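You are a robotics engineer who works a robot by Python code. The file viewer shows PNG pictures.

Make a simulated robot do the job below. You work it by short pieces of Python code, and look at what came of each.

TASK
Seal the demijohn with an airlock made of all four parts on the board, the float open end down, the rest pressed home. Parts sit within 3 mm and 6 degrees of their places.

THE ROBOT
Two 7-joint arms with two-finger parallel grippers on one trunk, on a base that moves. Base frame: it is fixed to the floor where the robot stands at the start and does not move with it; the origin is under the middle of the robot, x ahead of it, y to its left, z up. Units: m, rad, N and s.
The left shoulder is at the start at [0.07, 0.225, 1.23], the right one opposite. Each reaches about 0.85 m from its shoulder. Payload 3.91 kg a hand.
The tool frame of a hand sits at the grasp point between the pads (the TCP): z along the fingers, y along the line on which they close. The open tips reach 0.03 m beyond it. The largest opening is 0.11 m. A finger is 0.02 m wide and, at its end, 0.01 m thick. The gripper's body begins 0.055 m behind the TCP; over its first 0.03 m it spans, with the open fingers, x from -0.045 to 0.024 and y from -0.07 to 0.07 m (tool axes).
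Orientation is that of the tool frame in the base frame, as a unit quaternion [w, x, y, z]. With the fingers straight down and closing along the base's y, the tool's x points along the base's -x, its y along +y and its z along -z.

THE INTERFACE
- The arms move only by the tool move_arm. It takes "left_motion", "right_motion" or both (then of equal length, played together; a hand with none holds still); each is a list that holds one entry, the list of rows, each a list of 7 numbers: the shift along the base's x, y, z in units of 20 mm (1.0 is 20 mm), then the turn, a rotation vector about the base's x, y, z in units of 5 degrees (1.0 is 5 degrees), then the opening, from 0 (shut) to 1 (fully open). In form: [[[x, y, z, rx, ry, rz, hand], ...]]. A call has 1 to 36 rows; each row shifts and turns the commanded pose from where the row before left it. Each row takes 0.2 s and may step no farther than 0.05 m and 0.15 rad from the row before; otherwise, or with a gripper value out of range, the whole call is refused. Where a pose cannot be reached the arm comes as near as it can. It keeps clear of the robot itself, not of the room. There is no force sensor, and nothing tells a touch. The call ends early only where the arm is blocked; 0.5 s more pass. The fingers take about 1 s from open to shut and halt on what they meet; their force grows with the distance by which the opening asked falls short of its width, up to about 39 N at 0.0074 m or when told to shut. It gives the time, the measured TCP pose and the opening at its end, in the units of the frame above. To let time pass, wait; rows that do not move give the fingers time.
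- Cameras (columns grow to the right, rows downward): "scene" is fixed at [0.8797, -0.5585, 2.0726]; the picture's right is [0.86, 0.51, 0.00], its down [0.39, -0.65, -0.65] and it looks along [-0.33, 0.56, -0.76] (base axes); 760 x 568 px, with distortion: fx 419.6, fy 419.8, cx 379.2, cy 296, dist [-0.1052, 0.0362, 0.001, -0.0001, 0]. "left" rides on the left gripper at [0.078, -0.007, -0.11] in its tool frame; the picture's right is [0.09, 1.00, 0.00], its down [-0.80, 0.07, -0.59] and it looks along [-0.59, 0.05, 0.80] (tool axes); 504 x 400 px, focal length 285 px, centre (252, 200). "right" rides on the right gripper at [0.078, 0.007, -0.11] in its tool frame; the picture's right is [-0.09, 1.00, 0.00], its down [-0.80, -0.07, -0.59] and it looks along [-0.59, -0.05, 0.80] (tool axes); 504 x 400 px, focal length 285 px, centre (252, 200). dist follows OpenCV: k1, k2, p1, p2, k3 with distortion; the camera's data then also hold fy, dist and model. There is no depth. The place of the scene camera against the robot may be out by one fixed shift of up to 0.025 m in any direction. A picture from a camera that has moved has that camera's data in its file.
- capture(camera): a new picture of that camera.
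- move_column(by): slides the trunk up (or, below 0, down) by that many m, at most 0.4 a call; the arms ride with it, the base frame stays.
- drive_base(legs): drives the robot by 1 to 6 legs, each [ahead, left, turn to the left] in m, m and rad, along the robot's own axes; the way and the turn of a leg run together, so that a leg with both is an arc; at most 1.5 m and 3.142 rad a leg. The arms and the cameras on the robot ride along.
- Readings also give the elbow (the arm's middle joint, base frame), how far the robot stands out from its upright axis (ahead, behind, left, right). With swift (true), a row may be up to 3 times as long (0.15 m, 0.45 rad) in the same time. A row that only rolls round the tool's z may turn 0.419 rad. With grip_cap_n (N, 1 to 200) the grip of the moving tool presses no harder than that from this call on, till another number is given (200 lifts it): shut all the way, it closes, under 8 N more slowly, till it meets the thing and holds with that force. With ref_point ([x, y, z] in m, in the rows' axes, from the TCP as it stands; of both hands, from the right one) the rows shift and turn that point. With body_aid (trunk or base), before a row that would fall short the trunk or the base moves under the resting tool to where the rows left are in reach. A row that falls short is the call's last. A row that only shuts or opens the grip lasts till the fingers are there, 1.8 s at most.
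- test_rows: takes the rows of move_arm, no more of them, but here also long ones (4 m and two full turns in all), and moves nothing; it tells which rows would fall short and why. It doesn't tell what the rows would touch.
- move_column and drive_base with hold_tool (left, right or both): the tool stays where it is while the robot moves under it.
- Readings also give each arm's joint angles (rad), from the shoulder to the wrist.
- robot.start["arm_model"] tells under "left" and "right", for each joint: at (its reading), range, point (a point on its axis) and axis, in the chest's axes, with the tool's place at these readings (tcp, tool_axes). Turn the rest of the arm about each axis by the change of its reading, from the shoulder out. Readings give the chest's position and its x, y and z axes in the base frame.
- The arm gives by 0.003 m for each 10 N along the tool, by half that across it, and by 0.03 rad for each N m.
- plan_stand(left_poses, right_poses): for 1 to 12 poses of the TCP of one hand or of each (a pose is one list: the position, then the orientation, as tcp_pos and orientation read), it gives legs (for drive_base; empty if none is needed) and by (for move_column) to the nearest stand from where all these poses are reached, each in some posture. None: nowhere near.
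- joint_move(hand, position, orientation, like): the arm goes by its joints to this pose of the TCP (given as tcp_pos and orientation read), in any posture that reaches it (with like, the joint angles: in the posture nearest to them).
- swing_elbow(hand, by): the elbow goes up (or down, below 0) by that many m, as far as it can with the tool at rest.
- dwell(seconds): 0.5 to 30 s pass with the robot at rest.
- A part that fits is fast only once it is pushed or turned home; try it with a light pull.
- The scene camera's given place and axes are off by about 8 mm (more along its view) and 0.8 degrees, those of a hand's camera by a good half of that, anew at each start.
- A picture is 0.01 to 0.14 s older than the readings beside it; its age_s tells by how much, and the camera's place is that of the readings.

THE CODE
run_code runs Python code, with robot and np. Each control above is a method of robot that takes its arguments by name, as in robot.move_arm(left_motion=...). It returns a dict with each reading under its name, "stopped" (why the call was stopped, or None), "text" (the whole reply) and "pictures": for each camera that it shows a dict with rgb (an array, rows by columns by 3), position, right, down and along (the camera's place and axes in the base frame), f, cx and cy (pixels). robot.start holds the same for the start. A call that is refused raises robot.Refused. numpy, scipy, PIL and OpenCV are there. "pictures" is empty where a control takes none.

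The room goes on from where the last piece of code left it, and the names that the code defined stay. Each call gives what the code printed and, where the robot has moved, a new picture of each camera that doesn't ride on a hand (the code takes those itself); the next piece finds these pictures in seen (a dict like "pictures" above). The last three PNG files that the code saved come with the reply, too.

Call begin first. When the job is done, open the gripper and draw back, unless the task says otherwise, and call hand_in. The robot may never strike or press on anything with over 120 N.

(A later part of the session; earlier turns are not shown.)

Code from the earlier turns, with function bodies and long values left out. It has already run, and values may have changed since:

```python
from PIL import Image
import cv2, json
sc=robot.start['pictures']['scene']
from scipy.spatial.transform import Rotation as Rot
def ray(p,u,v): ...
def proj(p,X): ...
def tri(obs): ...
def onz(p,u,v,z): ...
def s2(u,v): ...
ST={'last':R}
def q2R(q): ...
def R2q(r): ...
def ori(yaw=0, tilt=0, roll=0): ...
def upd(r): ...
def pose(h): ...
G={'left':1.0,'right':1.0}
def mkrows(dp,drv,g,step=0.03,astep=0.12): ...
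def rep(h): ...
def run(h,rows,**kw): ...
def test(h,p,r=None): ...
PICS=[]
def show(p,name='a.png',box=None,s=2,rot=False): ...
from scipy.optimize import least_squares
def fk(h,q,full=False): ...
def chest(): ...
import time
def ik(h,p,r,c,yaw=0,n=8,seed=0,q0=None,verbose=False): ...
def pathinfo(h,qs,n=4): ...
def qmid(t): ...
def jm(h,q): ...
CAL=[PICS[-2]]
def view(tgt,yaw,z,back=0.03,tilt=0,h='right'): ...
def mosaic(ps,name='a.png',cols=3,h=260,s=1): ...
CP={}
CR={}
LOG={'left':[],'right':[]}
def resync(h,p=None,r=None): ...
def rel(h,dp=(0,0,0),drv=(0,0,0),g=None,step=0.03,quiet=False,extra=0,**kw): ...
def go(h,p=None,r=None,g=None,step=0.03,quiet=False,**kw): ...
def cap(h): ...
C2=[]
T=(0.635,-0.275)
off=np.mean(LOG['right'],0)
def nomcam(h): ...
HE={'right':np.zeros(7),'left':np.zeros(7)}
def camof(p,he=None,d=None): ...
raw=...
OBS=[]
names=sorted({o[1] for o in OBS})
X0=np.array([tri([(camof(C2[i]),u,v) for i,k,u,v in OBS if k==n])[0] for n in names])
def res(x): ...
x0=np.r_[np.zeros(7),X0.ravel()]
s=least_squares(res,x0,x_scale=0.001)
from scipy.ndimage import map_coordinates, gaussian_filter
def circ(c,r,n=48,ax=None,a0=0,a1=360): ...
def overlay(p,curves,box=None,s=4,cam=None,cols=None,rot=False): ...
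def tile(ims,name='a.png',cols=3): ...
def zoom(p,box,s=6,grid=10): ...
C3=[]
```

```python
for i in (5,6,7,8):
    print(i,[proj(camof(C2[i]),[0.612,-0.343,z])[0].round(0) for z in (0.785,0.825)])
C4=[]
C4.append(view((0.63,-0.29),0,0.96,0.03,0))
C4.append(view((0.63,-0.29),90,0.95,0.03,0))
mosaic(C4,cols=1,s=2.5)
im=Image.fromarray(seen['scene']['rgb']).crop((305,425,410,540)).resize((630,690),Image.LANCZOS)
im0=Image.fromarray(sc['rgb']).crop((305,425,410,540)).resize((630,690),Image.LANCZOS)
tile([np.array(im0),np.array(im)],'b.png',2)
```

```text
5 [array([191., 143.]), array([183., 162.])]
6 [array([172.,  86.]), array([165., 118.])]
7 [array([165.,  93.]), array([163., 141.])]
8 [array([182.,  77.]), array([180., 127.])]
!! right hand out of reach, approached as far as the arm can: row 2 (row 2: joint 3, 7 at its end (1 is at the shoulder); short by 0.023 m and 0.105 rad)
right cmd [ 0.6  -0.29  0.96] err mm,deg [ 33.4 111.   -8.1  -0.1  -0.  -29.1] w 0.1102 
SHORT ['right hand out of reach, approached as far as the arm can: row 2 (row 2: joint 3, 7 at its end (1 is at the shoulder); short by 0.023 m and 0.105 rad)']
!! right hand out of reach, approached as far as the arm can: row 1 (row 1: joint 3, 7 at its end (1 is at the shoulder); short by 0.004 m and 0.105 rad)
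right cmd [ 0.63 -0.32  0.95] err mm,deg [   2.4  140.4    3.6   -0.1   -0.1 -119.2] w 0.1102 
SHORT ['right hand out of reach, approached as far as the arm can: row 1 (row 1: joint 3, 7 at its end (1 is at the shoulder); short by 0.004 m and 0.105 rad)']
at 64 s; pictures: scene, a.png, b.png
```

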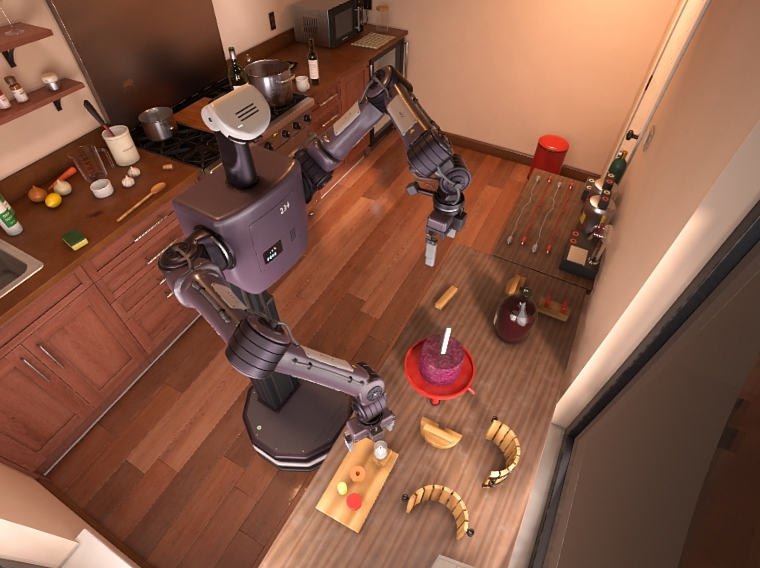

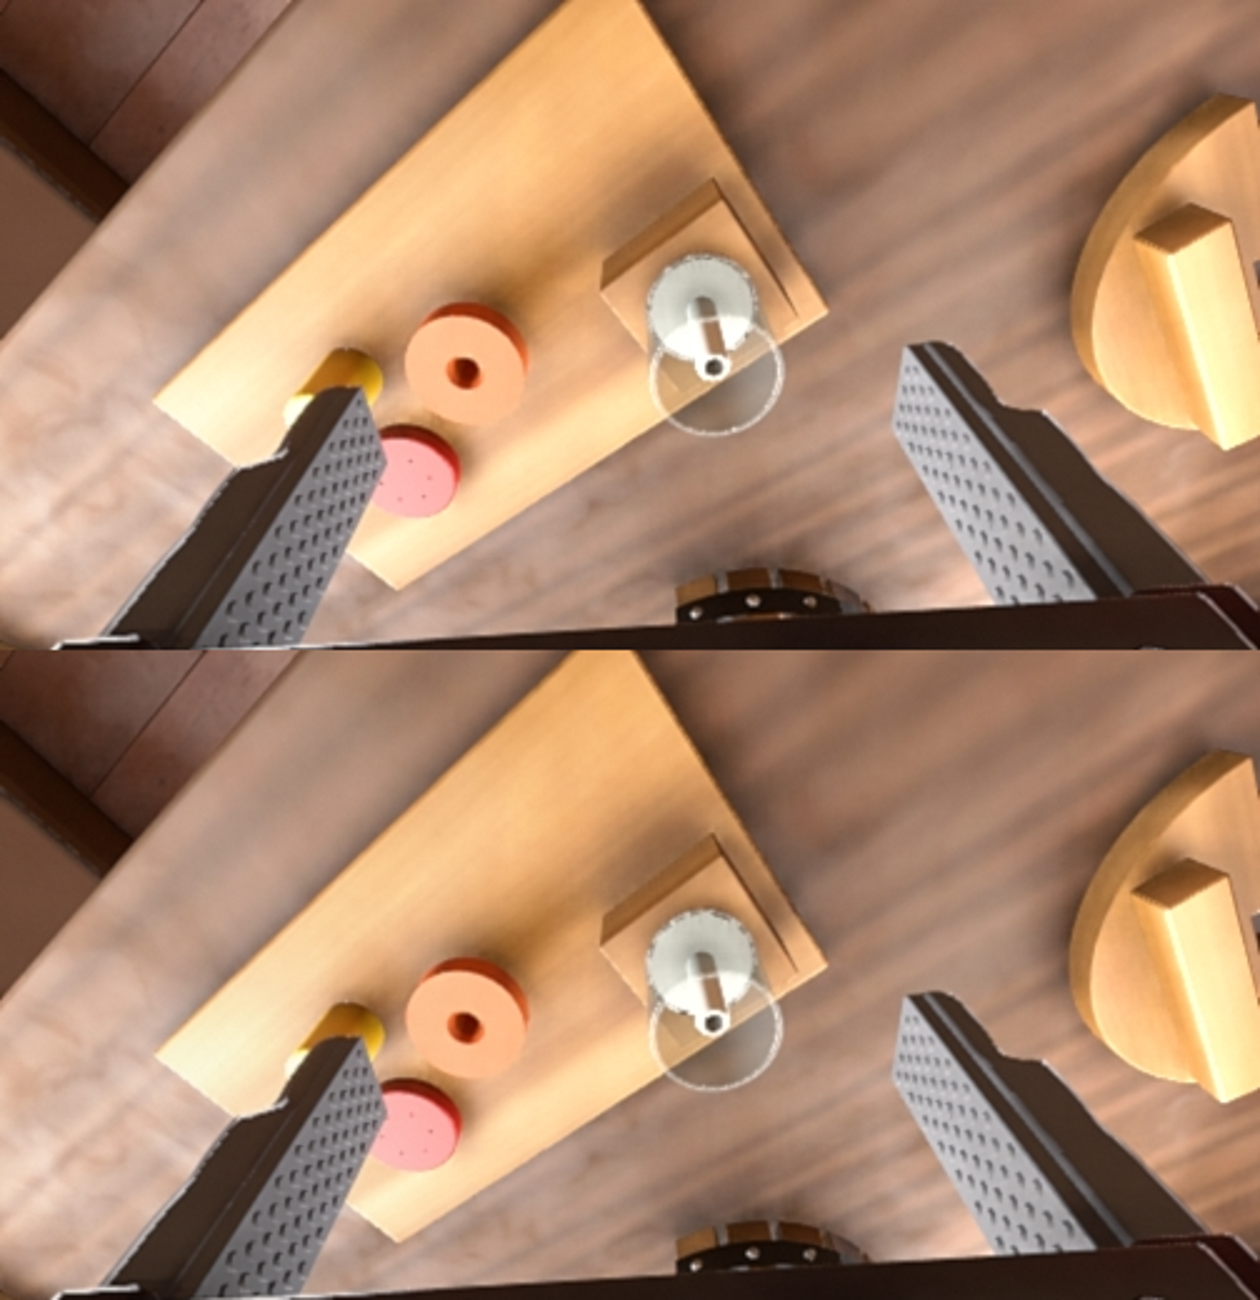

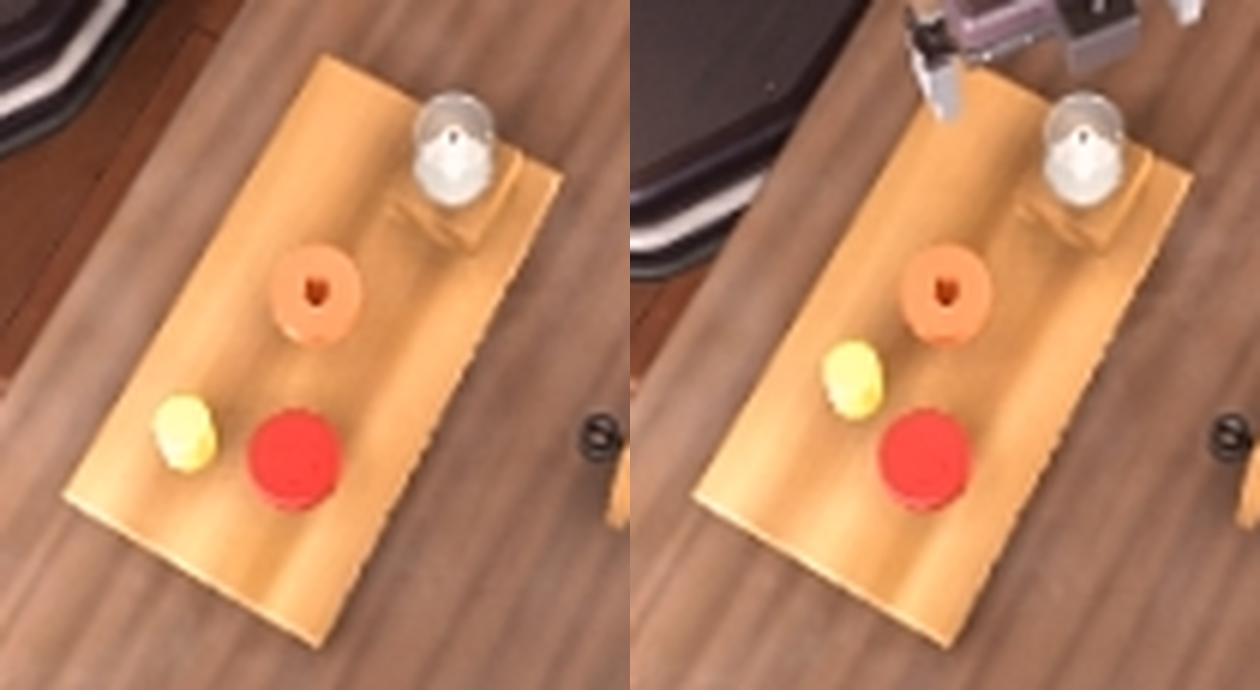

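```python
print(ST['last']['text'])
resync('right')
def rel(h,dp=(0,0,0),drv=(0,0,0),g=None,step=0.03,quiet=False,extra=0,**kw):
    if g is not None: G[h]=g
    rows=mkrows(np.array(dp,float),np.array(drv,float),G[h],step)+[[0,0,0,0,0,0,float(G[h])]]*extra
    r=run(h,rows,**kw)
    CP[h]=CP[h]+np.array(dp,float); CR[h]=Rot.from_rotvec(drv)*CR[h]
    a,b=pose(h); e=np.r_[(a-CP[h])*1000,np.degrees((b*CR[h].inv()).as_rotvec())]
    LOG[h].append(e)
    if not quiet: print(h,'cmd',CP[h],'err',e.round(1),'w',r[h+'_gripper_width'],'q',np.round(r[h+'_joint angles'],2))
    bad=[l for l in r['text'].split('\n') if 'reach' in l or 'block' in l or 'short' in l or 'back' in l]
    if bad or r['stopped']:
        resync(h); raise RuntimeError(str(bad)+str(r['stopped']))
    return r
rel('right',[0,0,0.04])
rel('right',[-0.02,-0.08,0],[0,0,-np.radians(150)])
go('right',[0.60,-0.29,0.97],ori(90))
print(ST['last']['text'])
```

```text
t: 63.6
left_tcp_pos: [0.616, 0.1856, 1.3665]
left_orientation: [0.0, 0.001, 1.0, -0.001]
left_gripper_width: 0.11
left_joint angles: [2.517, 0.475, -2.225, 1.592, -1.457, 0.801, 2.454]
left_elbow: [0.3598, 0.3449, 1.618]
right_tcp_pos: [0.6324, -0.1796, 0.9536]
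right_orientation: [0.0, 0.252, 0.968, -0.001]
right_gripper_width: 0.1102
right_joint angles: [1.728, 0.309, -2.539, 1.454, -0.665, 0.239, -3.019]
right_elbow: [0.474, -0.3034, 1.4303]
right hand out of reach, approached as far as the arm can: row 1 (row 1: joint 3, 7 at its end (1 is at the shoulder); short by 0.004 m and 0.105 rad)
right joints allow a turn about the tool's z of: [6.283, 0.0]
trunk travel left (down, up): [-0.894, 0.046]
robot x, y, heading: [0.1205, 0.0015, -0.003]
stands out: [0.562, 0.265, 0.428, 0.382]
chest position: [0.1249, 0.0008, 1.4018]
chest axes: [[1.0, -0.0017, -0.0045], [0.0017, 1.0, -0.0001], [0.0045, 0.0001, 1.0]]
right cmd [ 0.6324 -0.1796  0.9936] err [ 1.7  3.7 -2.6  0.   0.   0. ] w 0.1102 q [ 1.83  0.34 -2.52  1.53 -0.71  0.27 -3.01]
right cmd [ 0.6124 -0.2596  0.9936] err [ 0.   0.4 -1.4  0.   0.4  0.2] w 0.1102 q [ 1.5   0.8  -1.93  1.54 -1.16 -0.04 -0.84]
right cmd [ 0.6  -0.29  0.97] err [ 0.5  2.3 -1.3  0.2  0.1  0.2] w 0.1102 q [ 1.31  0.89 -1.73  1.52 -1.19 -0.15  0.61]
t: 73.4
left_tcp_pos: [0.6165, 0.1851, 1.3659]
left_orientation: [0.0, 0.001, 1.0, 0.0]
left_gripper_width: 0.11
left_joint angles: [2.522, 0.468, -2.227, 1.581, -1.464, 0.81, 2.443]
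left_elbow: [0.3567, 0.346, 1.6125]
right_tcp_pos: [0.6005, -0.2877, 0.9687]
right_orientation: [-0.001, 0.708, -0.706, -0.002]
right_gripper_width: 0.1102
right_joint angles: [1.306, 0.89, -1.733, 1.522, -1.189, -0.148, 0.614]
right_elbow: [0.3848, -0.4451, 1.3443]
right joints allow a turn about the tool's z of: [2.443, -3.84]
trunk travel left (down, up): [-0.894, 0.046]
robot x, y, heading: [0.1205, 0.0015, -0.003]
stands out: [0.553, 0.265, 0.425, 0.518]
chest position: [0.1243, -0.0017, 1.3982]
chest axes: [[1.0, -0.0017, -0.0043], [0.0017, 1.0, 0.0007], [0.0042, -0.0007, 1.0]]
at 73 s; pictures: scene
```

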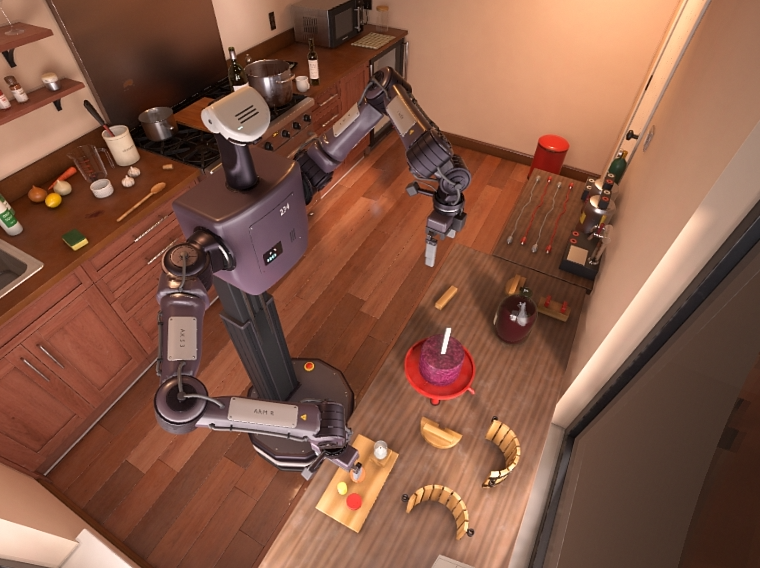

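```python
def frompic(p):
    t,M=nomcam(p['h']); W=np.stack([p['right'],p['down'],p['along']],1)
    Rc=Rot.from_matrix(W@M.T); return p['position']-Rc.apply(t),Rc
for p in CAL:
    a,b=frompic(p); p['cp']=(a+p['tcp'])/2; p['cr']=Rot.from_quat([b.as_quat(),p['R'].as_quat()]).mean()
for p in C2+C3:
    a,b=frompic(p); print(((a-p['cp'])*1000).round(1),((p['tcp']-p['cp'])*1000).round(1),np.degrees((b*p['cr'].inv()).as_rotvec()).round(2),np.degrees((p['R']*p['cr'].inv()).as_rotvec()).round(2))
MASK=np.zeros((400,504),np.uint8)
cv2.fillPoly(MASK,[np.array([(0,250),(40,245),(88,183),(128,150),(148,150),(160,185),(125,255),(400,235),(352,172),(358,133),(380,132),(404,158),(425,160),(480,228),(504,230),(504,400),(0,400)],np.int32)],1)
def edges(p,cam,P,Tn,w=2.5,mode='edge',mask=MASK):
    if 'sm' not in p: p['sm']=gaussian_filter(p['rgb'].astype(float),(0.6,0.6,0))
    U=proj(cam,P); t=proj(cam,P+Tn*1e-4)-U; t/=np.linalg.norm(t,axis=1)[:,None]; n=np.stack([t[:,1],-t[:,0]],1)
    s=np.arange(-w-0.5,w+0.51,0.25)
    prof=0
    for k in (-0.7,0,0.7):
        Q=U[:,None]+n[:,None]*s[None,:,None]+t[:,None]*k-0.5
        prof=prof+np.stack([map_coordinates(p['sm'][...,c],[Q[...,1],Q[...,0]],order=1,mode='nearest') for c in range(3)],-1)/3
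    if mode=='edge': g=np.linalg.norm(prof[:,4:]-prof[:,:-4],axis=-1); ss=s[2:-2]; thr=8
    else:
        b=prof[...,2]; g=b[:,4:-4]-(b[:,8:]+b[:,:-8])/2; ss=s[4:-4]; thr=2
    gs=gaussian_filter(g,(0,1.0)); i=gs.argmax(1); ok=(i>0)&(i<gs.shape[1]-1); i=np.clip(i,1,gs.shape[1]-2); r=np.arange(len(i))
    a,b,c=gs[r,i-1],gs[r,i],gs[r,i+1]; d=ss[i]+0.25*0.5*(a-c)/np.minimum(a-2*b+c,-1e-9)
    ok&=(b>thr)&(U[:,0]>4)&(U[:,0]<500)&(U[:,1]>4)&(U[:,1]<396)
    if mask is not None: ok&=mask[np.clip(U[:,1].astype(int),0,399),np.clip(U[:,0].astype(int),0,503)]==0
    return ok,U+n*d[:,None],n
def tang(P):
    return np.gradient(P,axis=0)/np.linalg.norm(np.gradient(P,axis=0),axis=1)[:,None]
def line(a,b,n=16): return np.array(a)+np.linspace(0.08,0.92,n)[:,None]*(np.array(b)-a)
# params
prm=dict(bx=0.635,by=-0.2539,bz=0.8179,br=0.0215,bh=0.0055,cx=0.665,cy=-0.3189,cz=0.7979,cr=0.021,ax=0.6591,ay=-0.1678,az=0.873,ar=0.0185,tz=0.8645,tr=0.0027,
 Ax=0.5638,Ay=-0.1431,Bx=0.699,By=-0.133,Cx=0.7171,Cy=-0.3793,Dx=0.5818,Dy=-0.3895,z=0.786)
keys=list(prm)
def curves(v):
    q=dict(zip(keys,v)); cn={k:np.array([q[k+'x'],q[k+'y'],q['z']]) for k in 'ABCD'}
    return [circ([q['bx'],q['by'],q['bz']],q['br'],32),circ([q['bx'],q['by'],q['bz']],q['bh'],16),circ([q['cx'],q['cy'],q['cz']],q['cr'],32),
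      circ([q['ax'],q['ay'],q['az']],q['ar'],32),circ([q['ax'],q['ay'],q['tz']],q['tr'],12),line(cn['A'],cn['B']),line(cn['B'],cn['C']),line(cn['C'],cn['D']),line(cn['D'],cn['A'])]
v0=np.array([prm[k] for k in keys])
VW=CAL+C2+C3
tile([overlay(p,curves(v0),(100,0,400,240),2.4) for p in (C2[0],C2[4],C3[1],C3[3])],cols=2)
```

```text
[ 0.8  0.8 -0.5] [-0.4  0.4 -0.4] [-0.05  0.34 -0.31] [-0.11  0.23 -0.11]
[-0.8 -0.2  1.2] [-0.6  0.3  0.4] [ 0.35 -0.02 -0.15] [ 0.32 -0.13 -0.18]
[ 0.8 -0.3  0.2] [ 0.5 -0.7  0.3] [ 0.11 -0.06 -0.15] [ 0.    0.   -0.16]
[ 1.1 -0.3  0.5] [-0.3 -0.5 -0.6] [ 0.4  -0.06 -0.1 ] [ 0.21  0.09 -0.08]
[ 0.3  0.1 -0.8] [ 0.9  0.8 -0.7] [ 0.1   0.07 -0.12] [0.11 0.23 0.  ]
[ 0.9 -0.4  1.1] [-0.1 -0.8 -0.4] [-0.05 -0.03 -0.32] [ 0.11 -0.04 -0.35]
[ 0.4 -0.  -0.4] [-0.2 -0.1  1.4] [ 0.25 -0.04 -0.32] [ 0.17 -0.04 -0.32]
[ 0.4 -1.   1. ] [-1.3  0.3 -0.2] [-0.04  0.01  0.09] [-0.08  0.23  0.22]
[ 2.7 -0.7  1.2] [1.6 0.3 0.4] [ 0.36 -0.13 -0.12] [ 0.3  -0.1  -0.02]
[ 0.5  1.4 -0.3] [0.7 0.5 0.7] [ 0.14 -0.03  0.05] [0.22 0.01 0.08]
[ 1.1  0.3 -0.6] [ 0.5  1.4 -0.4] [0.09 0.05 0.07] [-0.01  0.24  0.11]
[ 1.  -0.4 -0. ] [-0.2  1.3  0. ] [ 0.33 -0.06 -0.02] [0.24 0.08 0.  ]
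[0.2 0.7 0.6] [-1.7  0.4  0.4] [-0.19  0.31 -0.22] [-0.23  0.23 -0.11]
[-2.1 -0.4  0.9] [-1.4 -0.2  0.8] [-0.2  -0.04  0.04] [-0.11  0.03  0.09]
at 73 s; pictures: a.png
```

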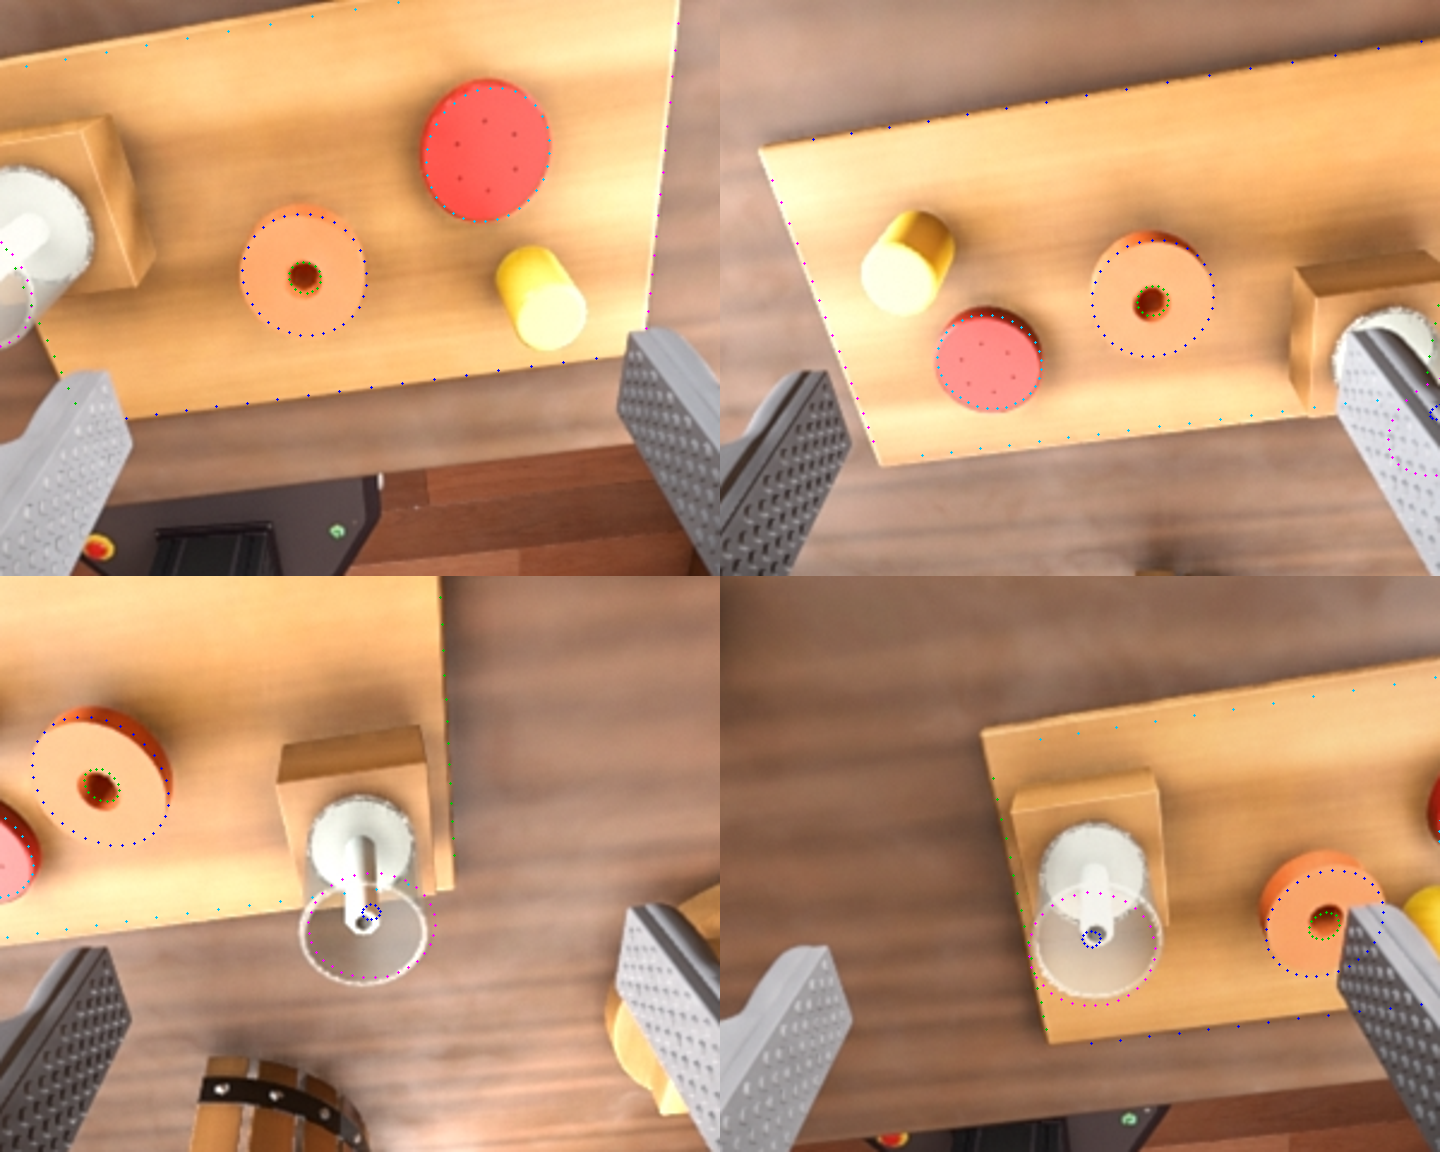

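```python
tb=[(254,184.9),(251.4,144.3),(254.3,150.3),(256.9,148.9),(255.1,155.1)]
X,e=tri([(camof(p),*t) for p,t in zip(C3,tb)]); print(X,e)
prm.update(ax=X[0],ay=X[1],tz=X[2],az=X[2]+0.008,Bx=0.705,By=-0.131,Cx=0.7185)
v=np.array([prm[k] for k in keys]); nv=len(v); he=HE['right'].copy(); D=np.zeros((len(VW),6))
for p in C2+C3:
    a,b=frompic(p); p['rd']=np.r_[(a+p['tcp'])/2-p['cp'],((b*p['cr'].inv()).as_rotvec()+(p['R']*p['cr'].inv()).as_rotvec())/2]
for p in CAL: p['rd']=np.zeros(6)
modes=['edge']*9; modes[3]='ridge'
from scipy.sparse import lil_matrix
sig=np.array([0.0007]*3+[0.003]*3)
t0=time.time()
for it,w in enumerate([4,3,2.5,2,1.5]):
    cs=curves(v); Pall=np.vstack(cs); M=[]
    for i,p in enumerate(VW):
        cam=camof(p,he,D[i]); o=[edges(p,cam,c,tang(c),w+(0.5 if m=='ridge' else 0),m) for c,m in zip(cs,modes)]
        ok=np.concatenate([a[0] for a in o]); M.append((ok,np.vstack([a[1] for a in o])[ok],np.vstack([a[2] for a in o])[ok]))
    def rimg(i,he,Pall,d):
        ok,U,n=M[i]; return ((proj(camof(VW[i],he,d),Pall[ok])-U)*n).sum(1)
    for gn in range(3):
        N=7+nv+6*len(VW); H=np.zeros((N,N)); g=np.zeros(N); Pall=np.vstack(curves(v)); allr=[]
        Pv=[np.vstack(curves(v+1e-5*np.eye(nv)[k])) for k in range(nv)]
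        for i in range(len(VW)):
            r0=rimg(i,he,Pall,D[i]); J=np.zeros((len(r0),N)); allr.append(r0)
            for k in range(7): J[:,k]=(rimg(i,he+1e-5*np.eye(7)[k],Pall,D[i])-r0)/1e-5
            for k in range(nv): J[:,7+k]=(rimg(i,he,Pv[k],D[i])-r0)/1e-5
            for k in range(6): J[:,7+nv+6*i+k]=(rimg(i,he,Pall,D[i]+1e-5*np.eye(6)[k])-r0)/1e-5
            W=1/(1+(r0/(0.25*w))**2)/0.6**2
            H+=J.T@(J*W[:,None]); g+=J.T@(W*r0)
        pr_=np.r_[he,np.zeros(nv),(D-0.5*np.array([p['rd'] for p in VW])).ravel()]
        pw=np.r_[[1/0.005**2]*3,[1/0.01**2]*3,1/0.003**2,np.ones(nv),np.tile(1/sig**2,len(VW))]
        H+=np.diag(pw); g+=pw*pr_; dx=-np.linalg.solve(H,g)
        he+=dx[:7]; v+=dx[7:7+nv]; D+=dx[7+nv:].reshape(-1,6)
    a=np.concatenate(allr); print(it,len(a),np.median(abs(a)),he,time.time()-t0)
print(np.sqrt(np.diag(np.linalg.inv(H)))[:7]); print({k:round(float(x),4) for k,x in zip(keys,v)})
for i,p in enumerate(VW): print((D[i,:3]*1000).round(1),np.degrees(D[i,3:]).round(2),'|',(p['rd'][:3]*1000).round(1),np.degrees(p['rd'][3:]).round(2)); p['d']=D[i].copy()
HE['right']=he.copy()
tile([overlay(p,curves(v),(100,0,400,240),2.4) for p in (C2[0],C2[4],C3[1],C3[3])],cols=2)
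```

```text
[ 0.6614 -0.1699  0.867 ] [0.0008, 0.0007, 0.0011, 0.0009, 0.0007]
0 2900 0.26847106601498155 [-0.0047 -0.002   0.0056 -0.0036  0.0043 -0.007   0.0004] 1.1167724132537842
1 2945 0.21672936004403537 [-0.0047 -0.0019  0.0069 -0.0037  0.0025 -0.0054 -0.0023] 1.7313225269317627
2 2879 0.19216765082468026 [-0.0046 -0.0019  0.0072 -0.0037  0.002  -0.0054 -0.0024] 2.248190402984619
3 2835 0.17902029705104616 [-0.0045 -0.0019  0.0074 -0.0038  0.0017 -0.0055 -0.0021] 2.74931001663208
4 2815 0.1656696429154003 [-0.0045 -0.0019  0.0073 -0.0039  0.0019 -0.0053 -0.0018] 3.2432074546813965
[0.0004 0.0004 0.001  0.0009 0.0009 0.0023 0.0017]
{'bx': 0.6351, 'by': -0.2534, 'bz': 0.8192, 'br': 0.0215, 'bh': 0.0063, 'cx': 0.665, 'cy': -0.3196, 'cz': 0.7985, 'cr': 0.0217, 'ax': 0.6614, 'ay': -0.1696, 'az': 0.8737, 'ar': 0.0181, 'tz': 0.8672, 'tr': 0.0025, 'Ax': 0.565, 'Ay': -0.1407, 'Bx': 0.7043, 'By': -0.1329, 'Cx': 0.7181, 'Cy': -0.3812, 'Dx': 0.5792, 'Dy': -0.3891, 'z': 0.7864}
[-0.4  0.2 -0. ] [-0.02 -0.02 -0.  ] | [0. 0. 0.] [0. 0. 0.]
[ 0.   0.2 -0.5] [0.07 0.01 0.01] | [0. 0. 0.] [0. 0. 0.]
[ 0.2 -0.3  0.2] [ 0.07 -0.07 -0.01] | [0. 0. 0.] [0. 0. 0.]
[-0.4 -0.3  0.1] [-0.1   0.02 -0.02] | [0. 0. 0.] [0. 0. 0.]
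[-0.2  0.1  0. ] [-0.07 -0.01  0.14] | [0. 0. 0.] [0. 0. 0.]
[-0.6  0.1 -0.5] [0.04 0.   0.07] | [0. 0. 0.] [0. 0. 0.]
[ 0.  -0.2 -0.7] [-0.06  0.06  0.04] | [0. 0. 0.] [0. 0. 0.]
[0.1 0.2 0.2] [-0.12  0.23 -0.17] | [ 0.2  0.6 -0.4] [-0.08  0.28 -0.21]
[ 0.2 -0.2  0.3] [ 0.19 -0.08 -0.08] | [-0.7  0.1  0.8] [ 0.33 -0.08 -0.16]
[ 0.7 -0.2 -0.1] [ 0.01 -0.11 -0.13] | [ 0.6 -0.5  0.3] [ 0.06 -0.03 -0.16]
[ 0.4 -0.3 -0.4] [ 0.15 -0.04 -0.07] | [ 0.4 -0.4 -0.1] [ 0.31  0.01 -0.09]
[-0.1  0.5  0. ] [ 0.06  0.08 -0.01] | [ 0.6  0.5 -0.8] [ 0.11  0.15 -0.06]
[ 0.6 -0.3  0.1] [ 0.07 -0.08 -0.3 ] | [ 0.4 -0.6  0.3] [ 0.03 -0.04 -0.33]
[0.2 0.  1. ] [ 0.17 -0.09 -0.23] | [ 0.1 -0.1  0.5] [ 0.21 -0.04 -0.32]
[-0.4 -0.2  0. ] [-0.19  0.21  0.09] | [-0.4 -0.4  0.4] [-0.06  0.12  0.15]
[ 1.3 -0.6  0.6] [ 0.18 -0.01 -0.11] | [ 2.2 -0.2  0.8] [ 0.33 -0.12 -0.07]
[ 0.6  0.8 -0.1] [0.1  0.08 0.11] | [0.6 0.9 0.2] [ 0.18 -0.01  0.06]
[0.5 0.5 0.2] [0.07 0.01 0.06] | [ 0.8  0.8 -0.5] [0.04 0.15 0.09]
[ 1.   0.1 -0.2] [ 0.13 -0.03  0.03] | [ 0.4  0.5 -0. ] [ 0.29  0.01 -0.01]
[-1.   0.4  0.2] [-0.07  0.26 -0.1 ] | [-0.7  0.6  0.5] [-0.21  0.27 -0.17]
[-1.3  0.2  0.9] [-0.07  0.06  0.07] | [-1.8 -0.3  0.9] [-0.16 -0.    0.06]
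at 73 s; pictures: a.png
```

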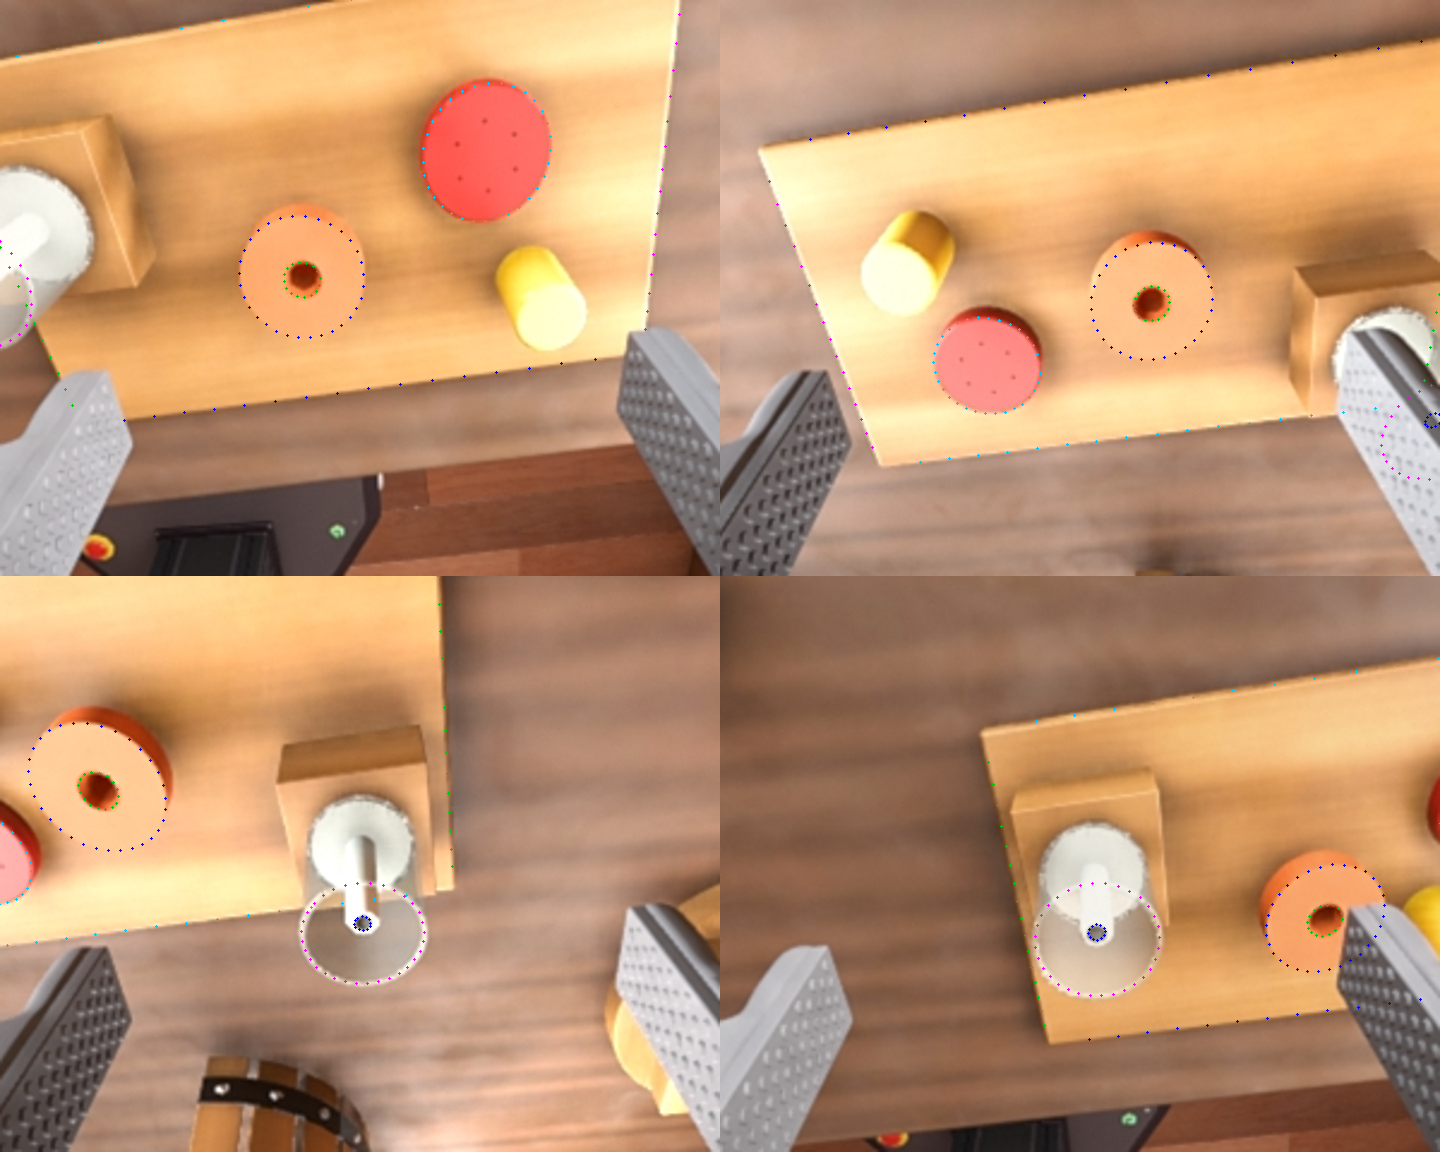

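```python
def cap(h):
    r=robot.capture(camera=h); p=r['pictures'][h]
    if h!='scene':
        p['tcp'],p['R']=pose(h); p['h']=h; a,b=frompic(p)
        p['cp']=(a+p['tcp'])/2; p['cr']=Rot.from_quat([b.as_quat(),p['R'].as_quat()]).mean(); p['cmd']=CP[h].copy(); p['w']=ST['last'][h+'_gripper_width']
    p['id']=len(PICS); PICS.append(p); return p
def toolcam(h='right'):
    return camof(dict(h=h,cp=np.zeros(3),cr=Rot.identity()))
def fing(w):
    o=[]
    for s in (1,-1):
        o.append(np.vstack([line([-0.01,s*w/2,0.03],[0.01,s*w/2,0.03],8),line([0.01,s*w/2,0.03],[0.01,s*w/2,-0.03],20),line([-0.01,s*w/2,0.03],[-0.01,s*w/2,-0.03],20)]))
    return o
a=overlay(C2[2],fing(0.1102),(80,120,440,270),4,cam=toolcam())
tile([a],'a.png',1)
B=np.array([0.6351,-0.2534]); Cc=np.array([0.665,-0.3196]); Ab=np.array([0.6614,-0.1696])
cs=[circ([*B,0.8192],0.0215),circ([*B,0.805],0.0215),circ([*B,0.7864],0.012),circ([*B,0.795],0.015),circ([*Cc,0.7985],0.0217),circ([*Cc,0.7864],0.0217)]
cs2=[circ([*Ab,0.8737],0.0188),circ([*Ab,0.8185],0.0188),circ([*Ab,0.8672],0.005),circ([*Ab,0.821],0.005)]
tile([overlay(C2[7],cs,(185,85,320,165),7),overlay(C3[0],cs2,(210,110,300,210),6),overlay(C2[8],cs,(165,85,320,175),6)],'b.png',2)
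```

```text
at 73 s; pictures: a.png, b.png
```

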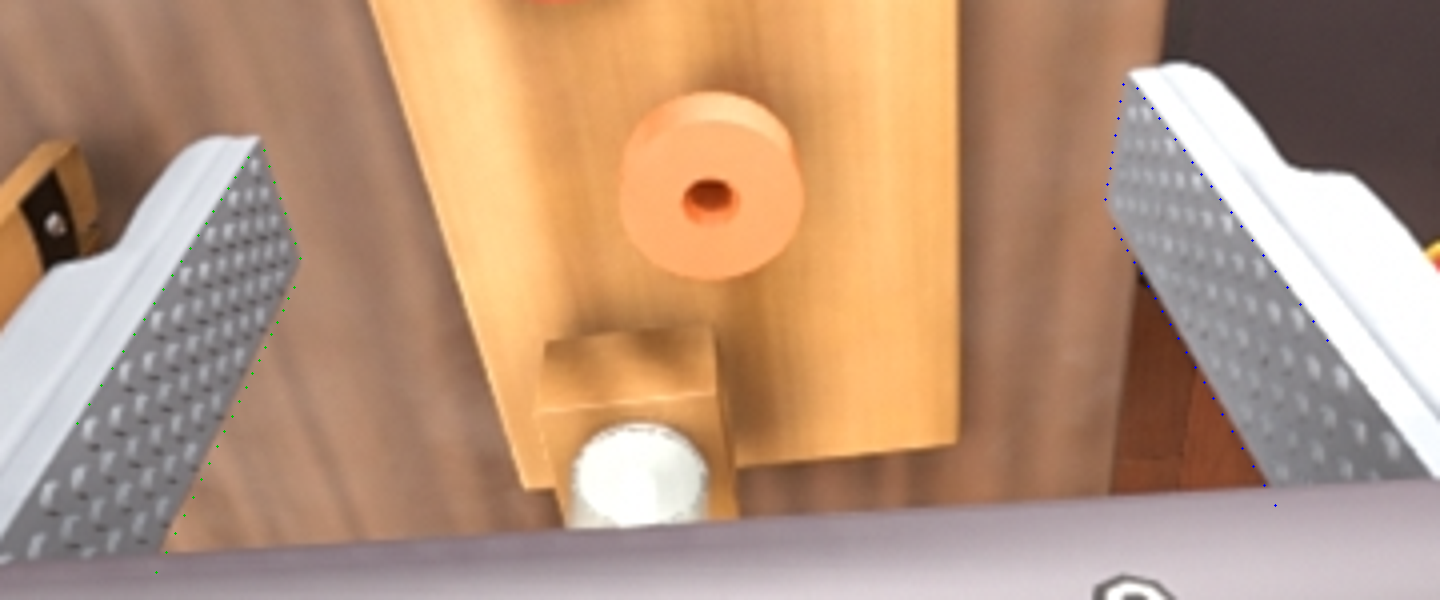

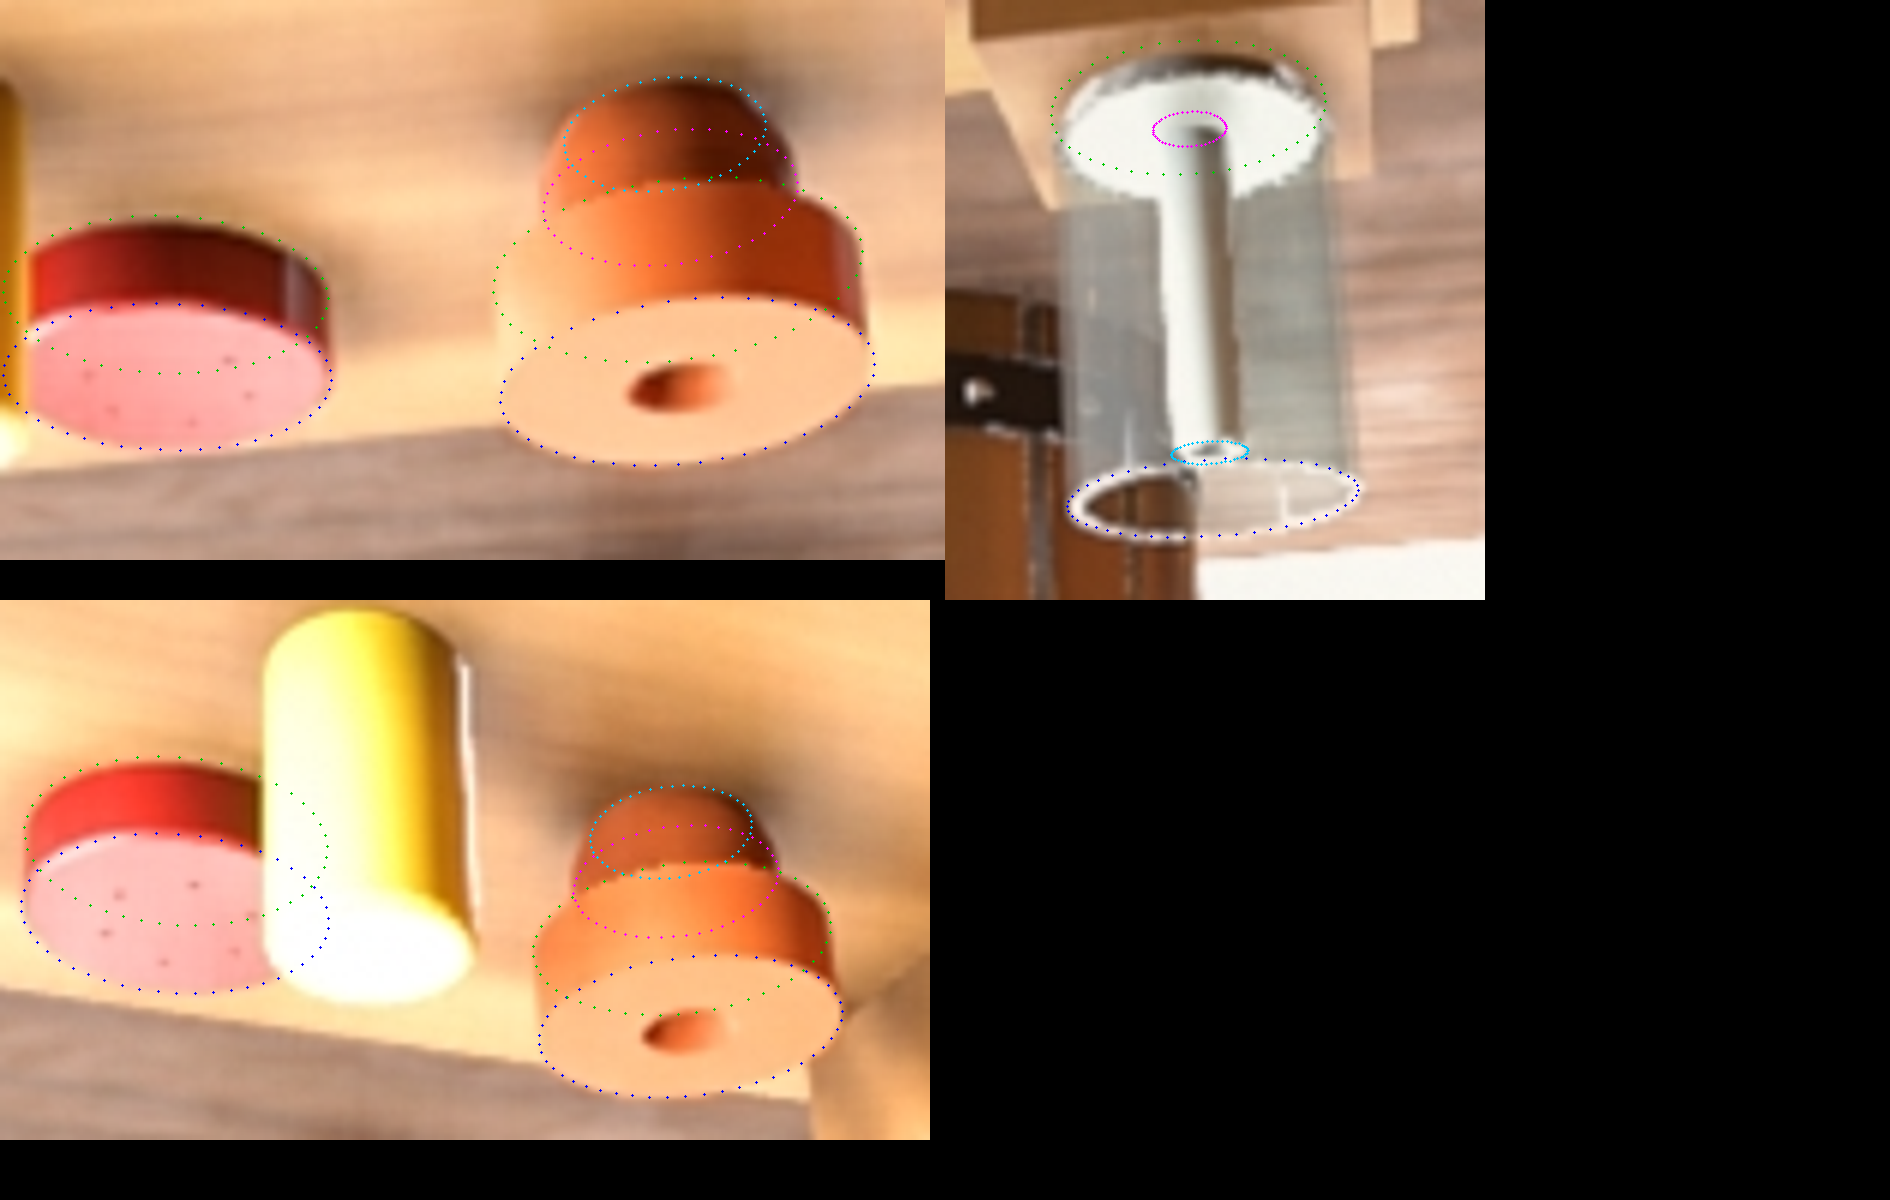

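```python
def fitm(ps,fn,x0,modes=None,ws=(4,2.5,1.5),prior=None,mask=None,cams=None,verbose=True):
    x=np.array(x0,float); cams=cams or [camof(p) for p in ps]
    for w in ws:
        cs=fn(x); md=modes or ['edge']*len(cs); M=[]
        for p,cam in zip(ps,cams):
            o=[edges(p,cam,c,tang(c),w+(0.5 if m=='ridge' else 0),m,mask) for c,m in zip(cs,md)]
            ok=np.concatenate([a[0] for a in o]); M.append((ok,np.vstack([a[1] for a in o])[ok],np.vstack([a[2] for a in o])[ok]))
        def f(x):
            P=np.vstack(fn(x)); r=[((proj(cam,P[ok])-U)*n).sum(1) for cam,(ok,U,n) in zip(cams,M)]
            if prior is not None: r.append((x-np.array(x0))/np.array(prior)*0.5)
            return np.concatenate(r)
        s=least_squares(f,x,loss='cauchy',f_scale=0.25*w,x_scale=0.001); x=s.x
    if verbose: print('fit',x,'n',len(s.fun),'med',round(float(np.median(abs(s.fun))),2))
    return x
def grip(h,g,**kw):
    G[h]=g; r=upd(robot.move_arm(**{h+'_motion':[[[0,0,0,0,0,0,float(g)]]]},**kw)); print('width',r[h+'_gripper_width'],r['stopped'] or ''); return r
def recentre(h):
    off=np.mean(LOG[h],0); CP[h]=CP[h]+off[:3]/1000; CR[h]=Rot.from_rotvec(np.radians(off[3:]))*CR[h]; LOG[h]=[]; print('offset',off.round(2))
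recentre('right')
go('right',[0.6351,-0.2534,0.93],ori(90),g=0.64)
go('right',[0.6351,-0.2534,0.875],ori(90))
p=cap('right')
bung=lambda x:[circ([x[0],x[1],x[2]],0.0215,48),circ([x[0],x[1],x[2]],0.0063,24)]
x=fitm([p],bung,[0.6351,-0.2534,0.8192],prior=[.01,.01,.0001]); print(p['cp'])
x2=fitm([p],bung,[0.6351,-0.2534,0.8192])
tile([overlay(p,bung(x),(130,0,380,260),3.5)],cols=1)
```

```text
offset [ 0.73  2.13 -1.77  0.08  0.17  0.13]
right cmd [ 0.6351 -0.2534  0.93  ] err [0.2 0.2 0.  0.3 0.2 0.2] w 0.0701 q [ 1.25  0.69 -1.74  1.29 -1.13 -0.13  0.58]
right cmd [ 0.6351 -0.2534  0.875 ] err [ 0.   0.9 -0.4  0.3  0.2  0.2] w 0.0701 q [ 1.15  0.61 -1.77  1.12 -1.03 -0.12  0.52]
fit [ 0.6352 -0.2531  0.8192] n 44 med 0.25
[ 0.635  -0.2521  0.875 ]
fit [ 0.6353 -0.2538  0.8205] n 39 med 0.17
at 75 s; pictures: scene, a.png
```

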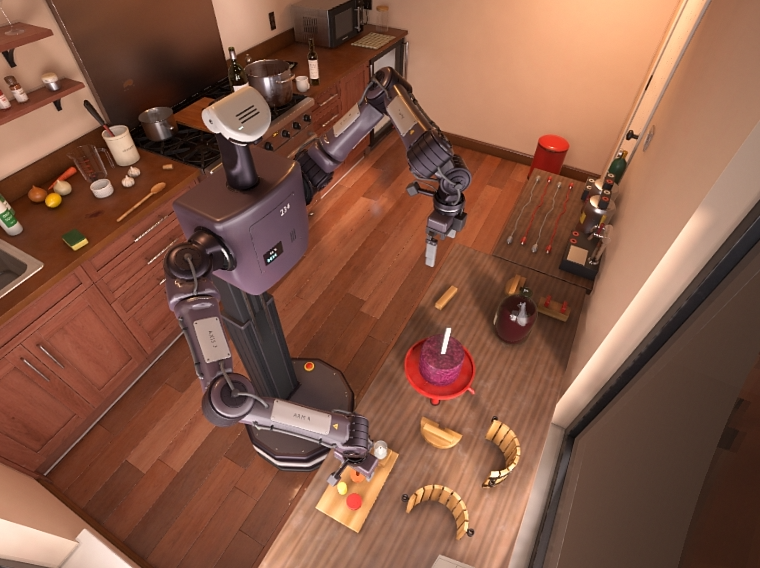

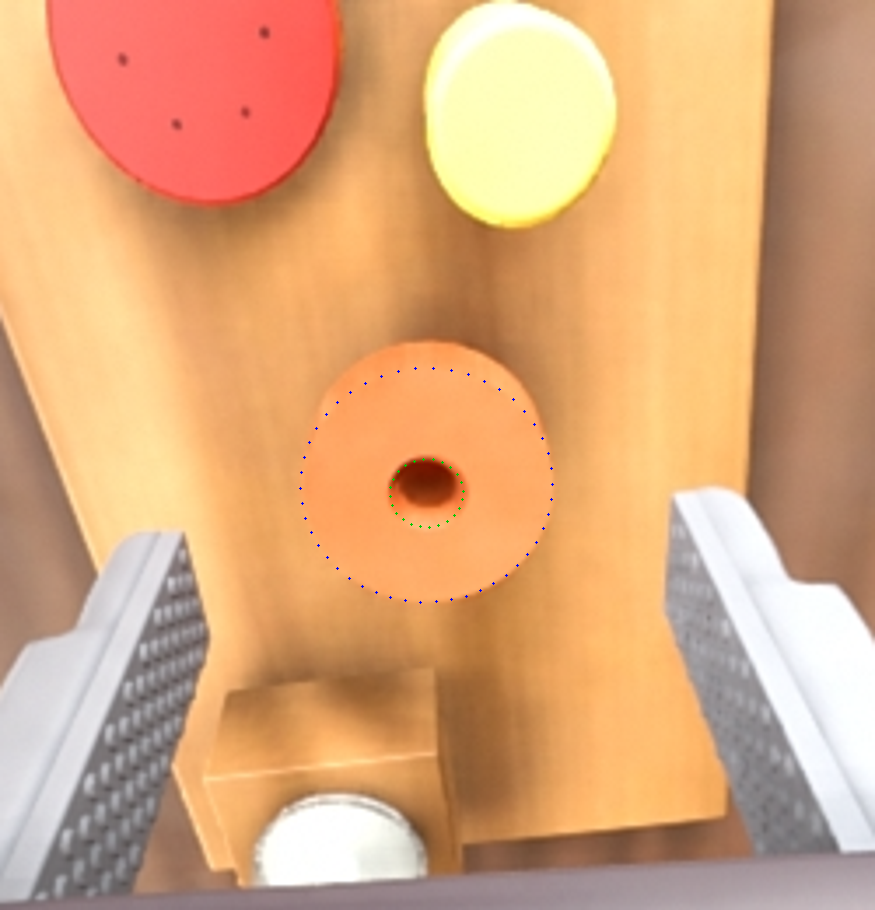

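```python
go('right',[0.6351,-0.2541,0.8375],step=0.015)
p0=cap('right'); x=fitm([p0],bung,[0.6351,-0.2534,0.8195],prior=[.01,.01,.0001]); print(p0['cp'])
grip('right',0.0,grip_cap_n=15)
grip('right',0.0,grip_cap_n=200)
p1=cap('right')
rel('right',[0,0,0.03],step=0.01)
rel('right',[0,0,0.08])
p2=cap('right')
tc=toolcam()
hb=fitm([p2],bung,[0,0,0.018],cams=[tc])
tile([overlay(p0,bung(x),(180,100,330,250),3.5),overlay(p1,bung(x),(180,100,330,250),3.5),overlay(p2,bung(hb),(180,100,330,250),3.5,cam=tc)])
```

```text
right cmd [ 0.6351 -0.2541  0.8375] err [-0.4  1.8 -0.1  0.3  0.2  0.2] w 0.0701 q [ 1.09  0.53 -1.78  0.97 -0.96 -0.1   0.46]
fit [ 0.6346 -0.2525  0.8181] n 54 med 0.13
[ 0.6356 -0.2525  0.8376]
width 0.0402 
width 0.0401 
right cmd [ 0.6351 -0.2541  0.8675] err [ 0.2  0.4  0.1  0.2 -0.   0.2] w 0.0402 q [ 1.15  0.59 -1.78  1.1  -1.   -0.11  0.51]
right cmd [ 0.6351 -0.2541  0.9475] err [ 0.7  0.1  2.1  0.2 -0.   0.2] w 0.0402 q [ 1.27  0.72 -1.71  1.33 -1.18 -0.14  0.6 ]
fit [-0.0006  0.      0.0213] n 52 med 0.24
at 81 s; pictures: scene, a.png
```

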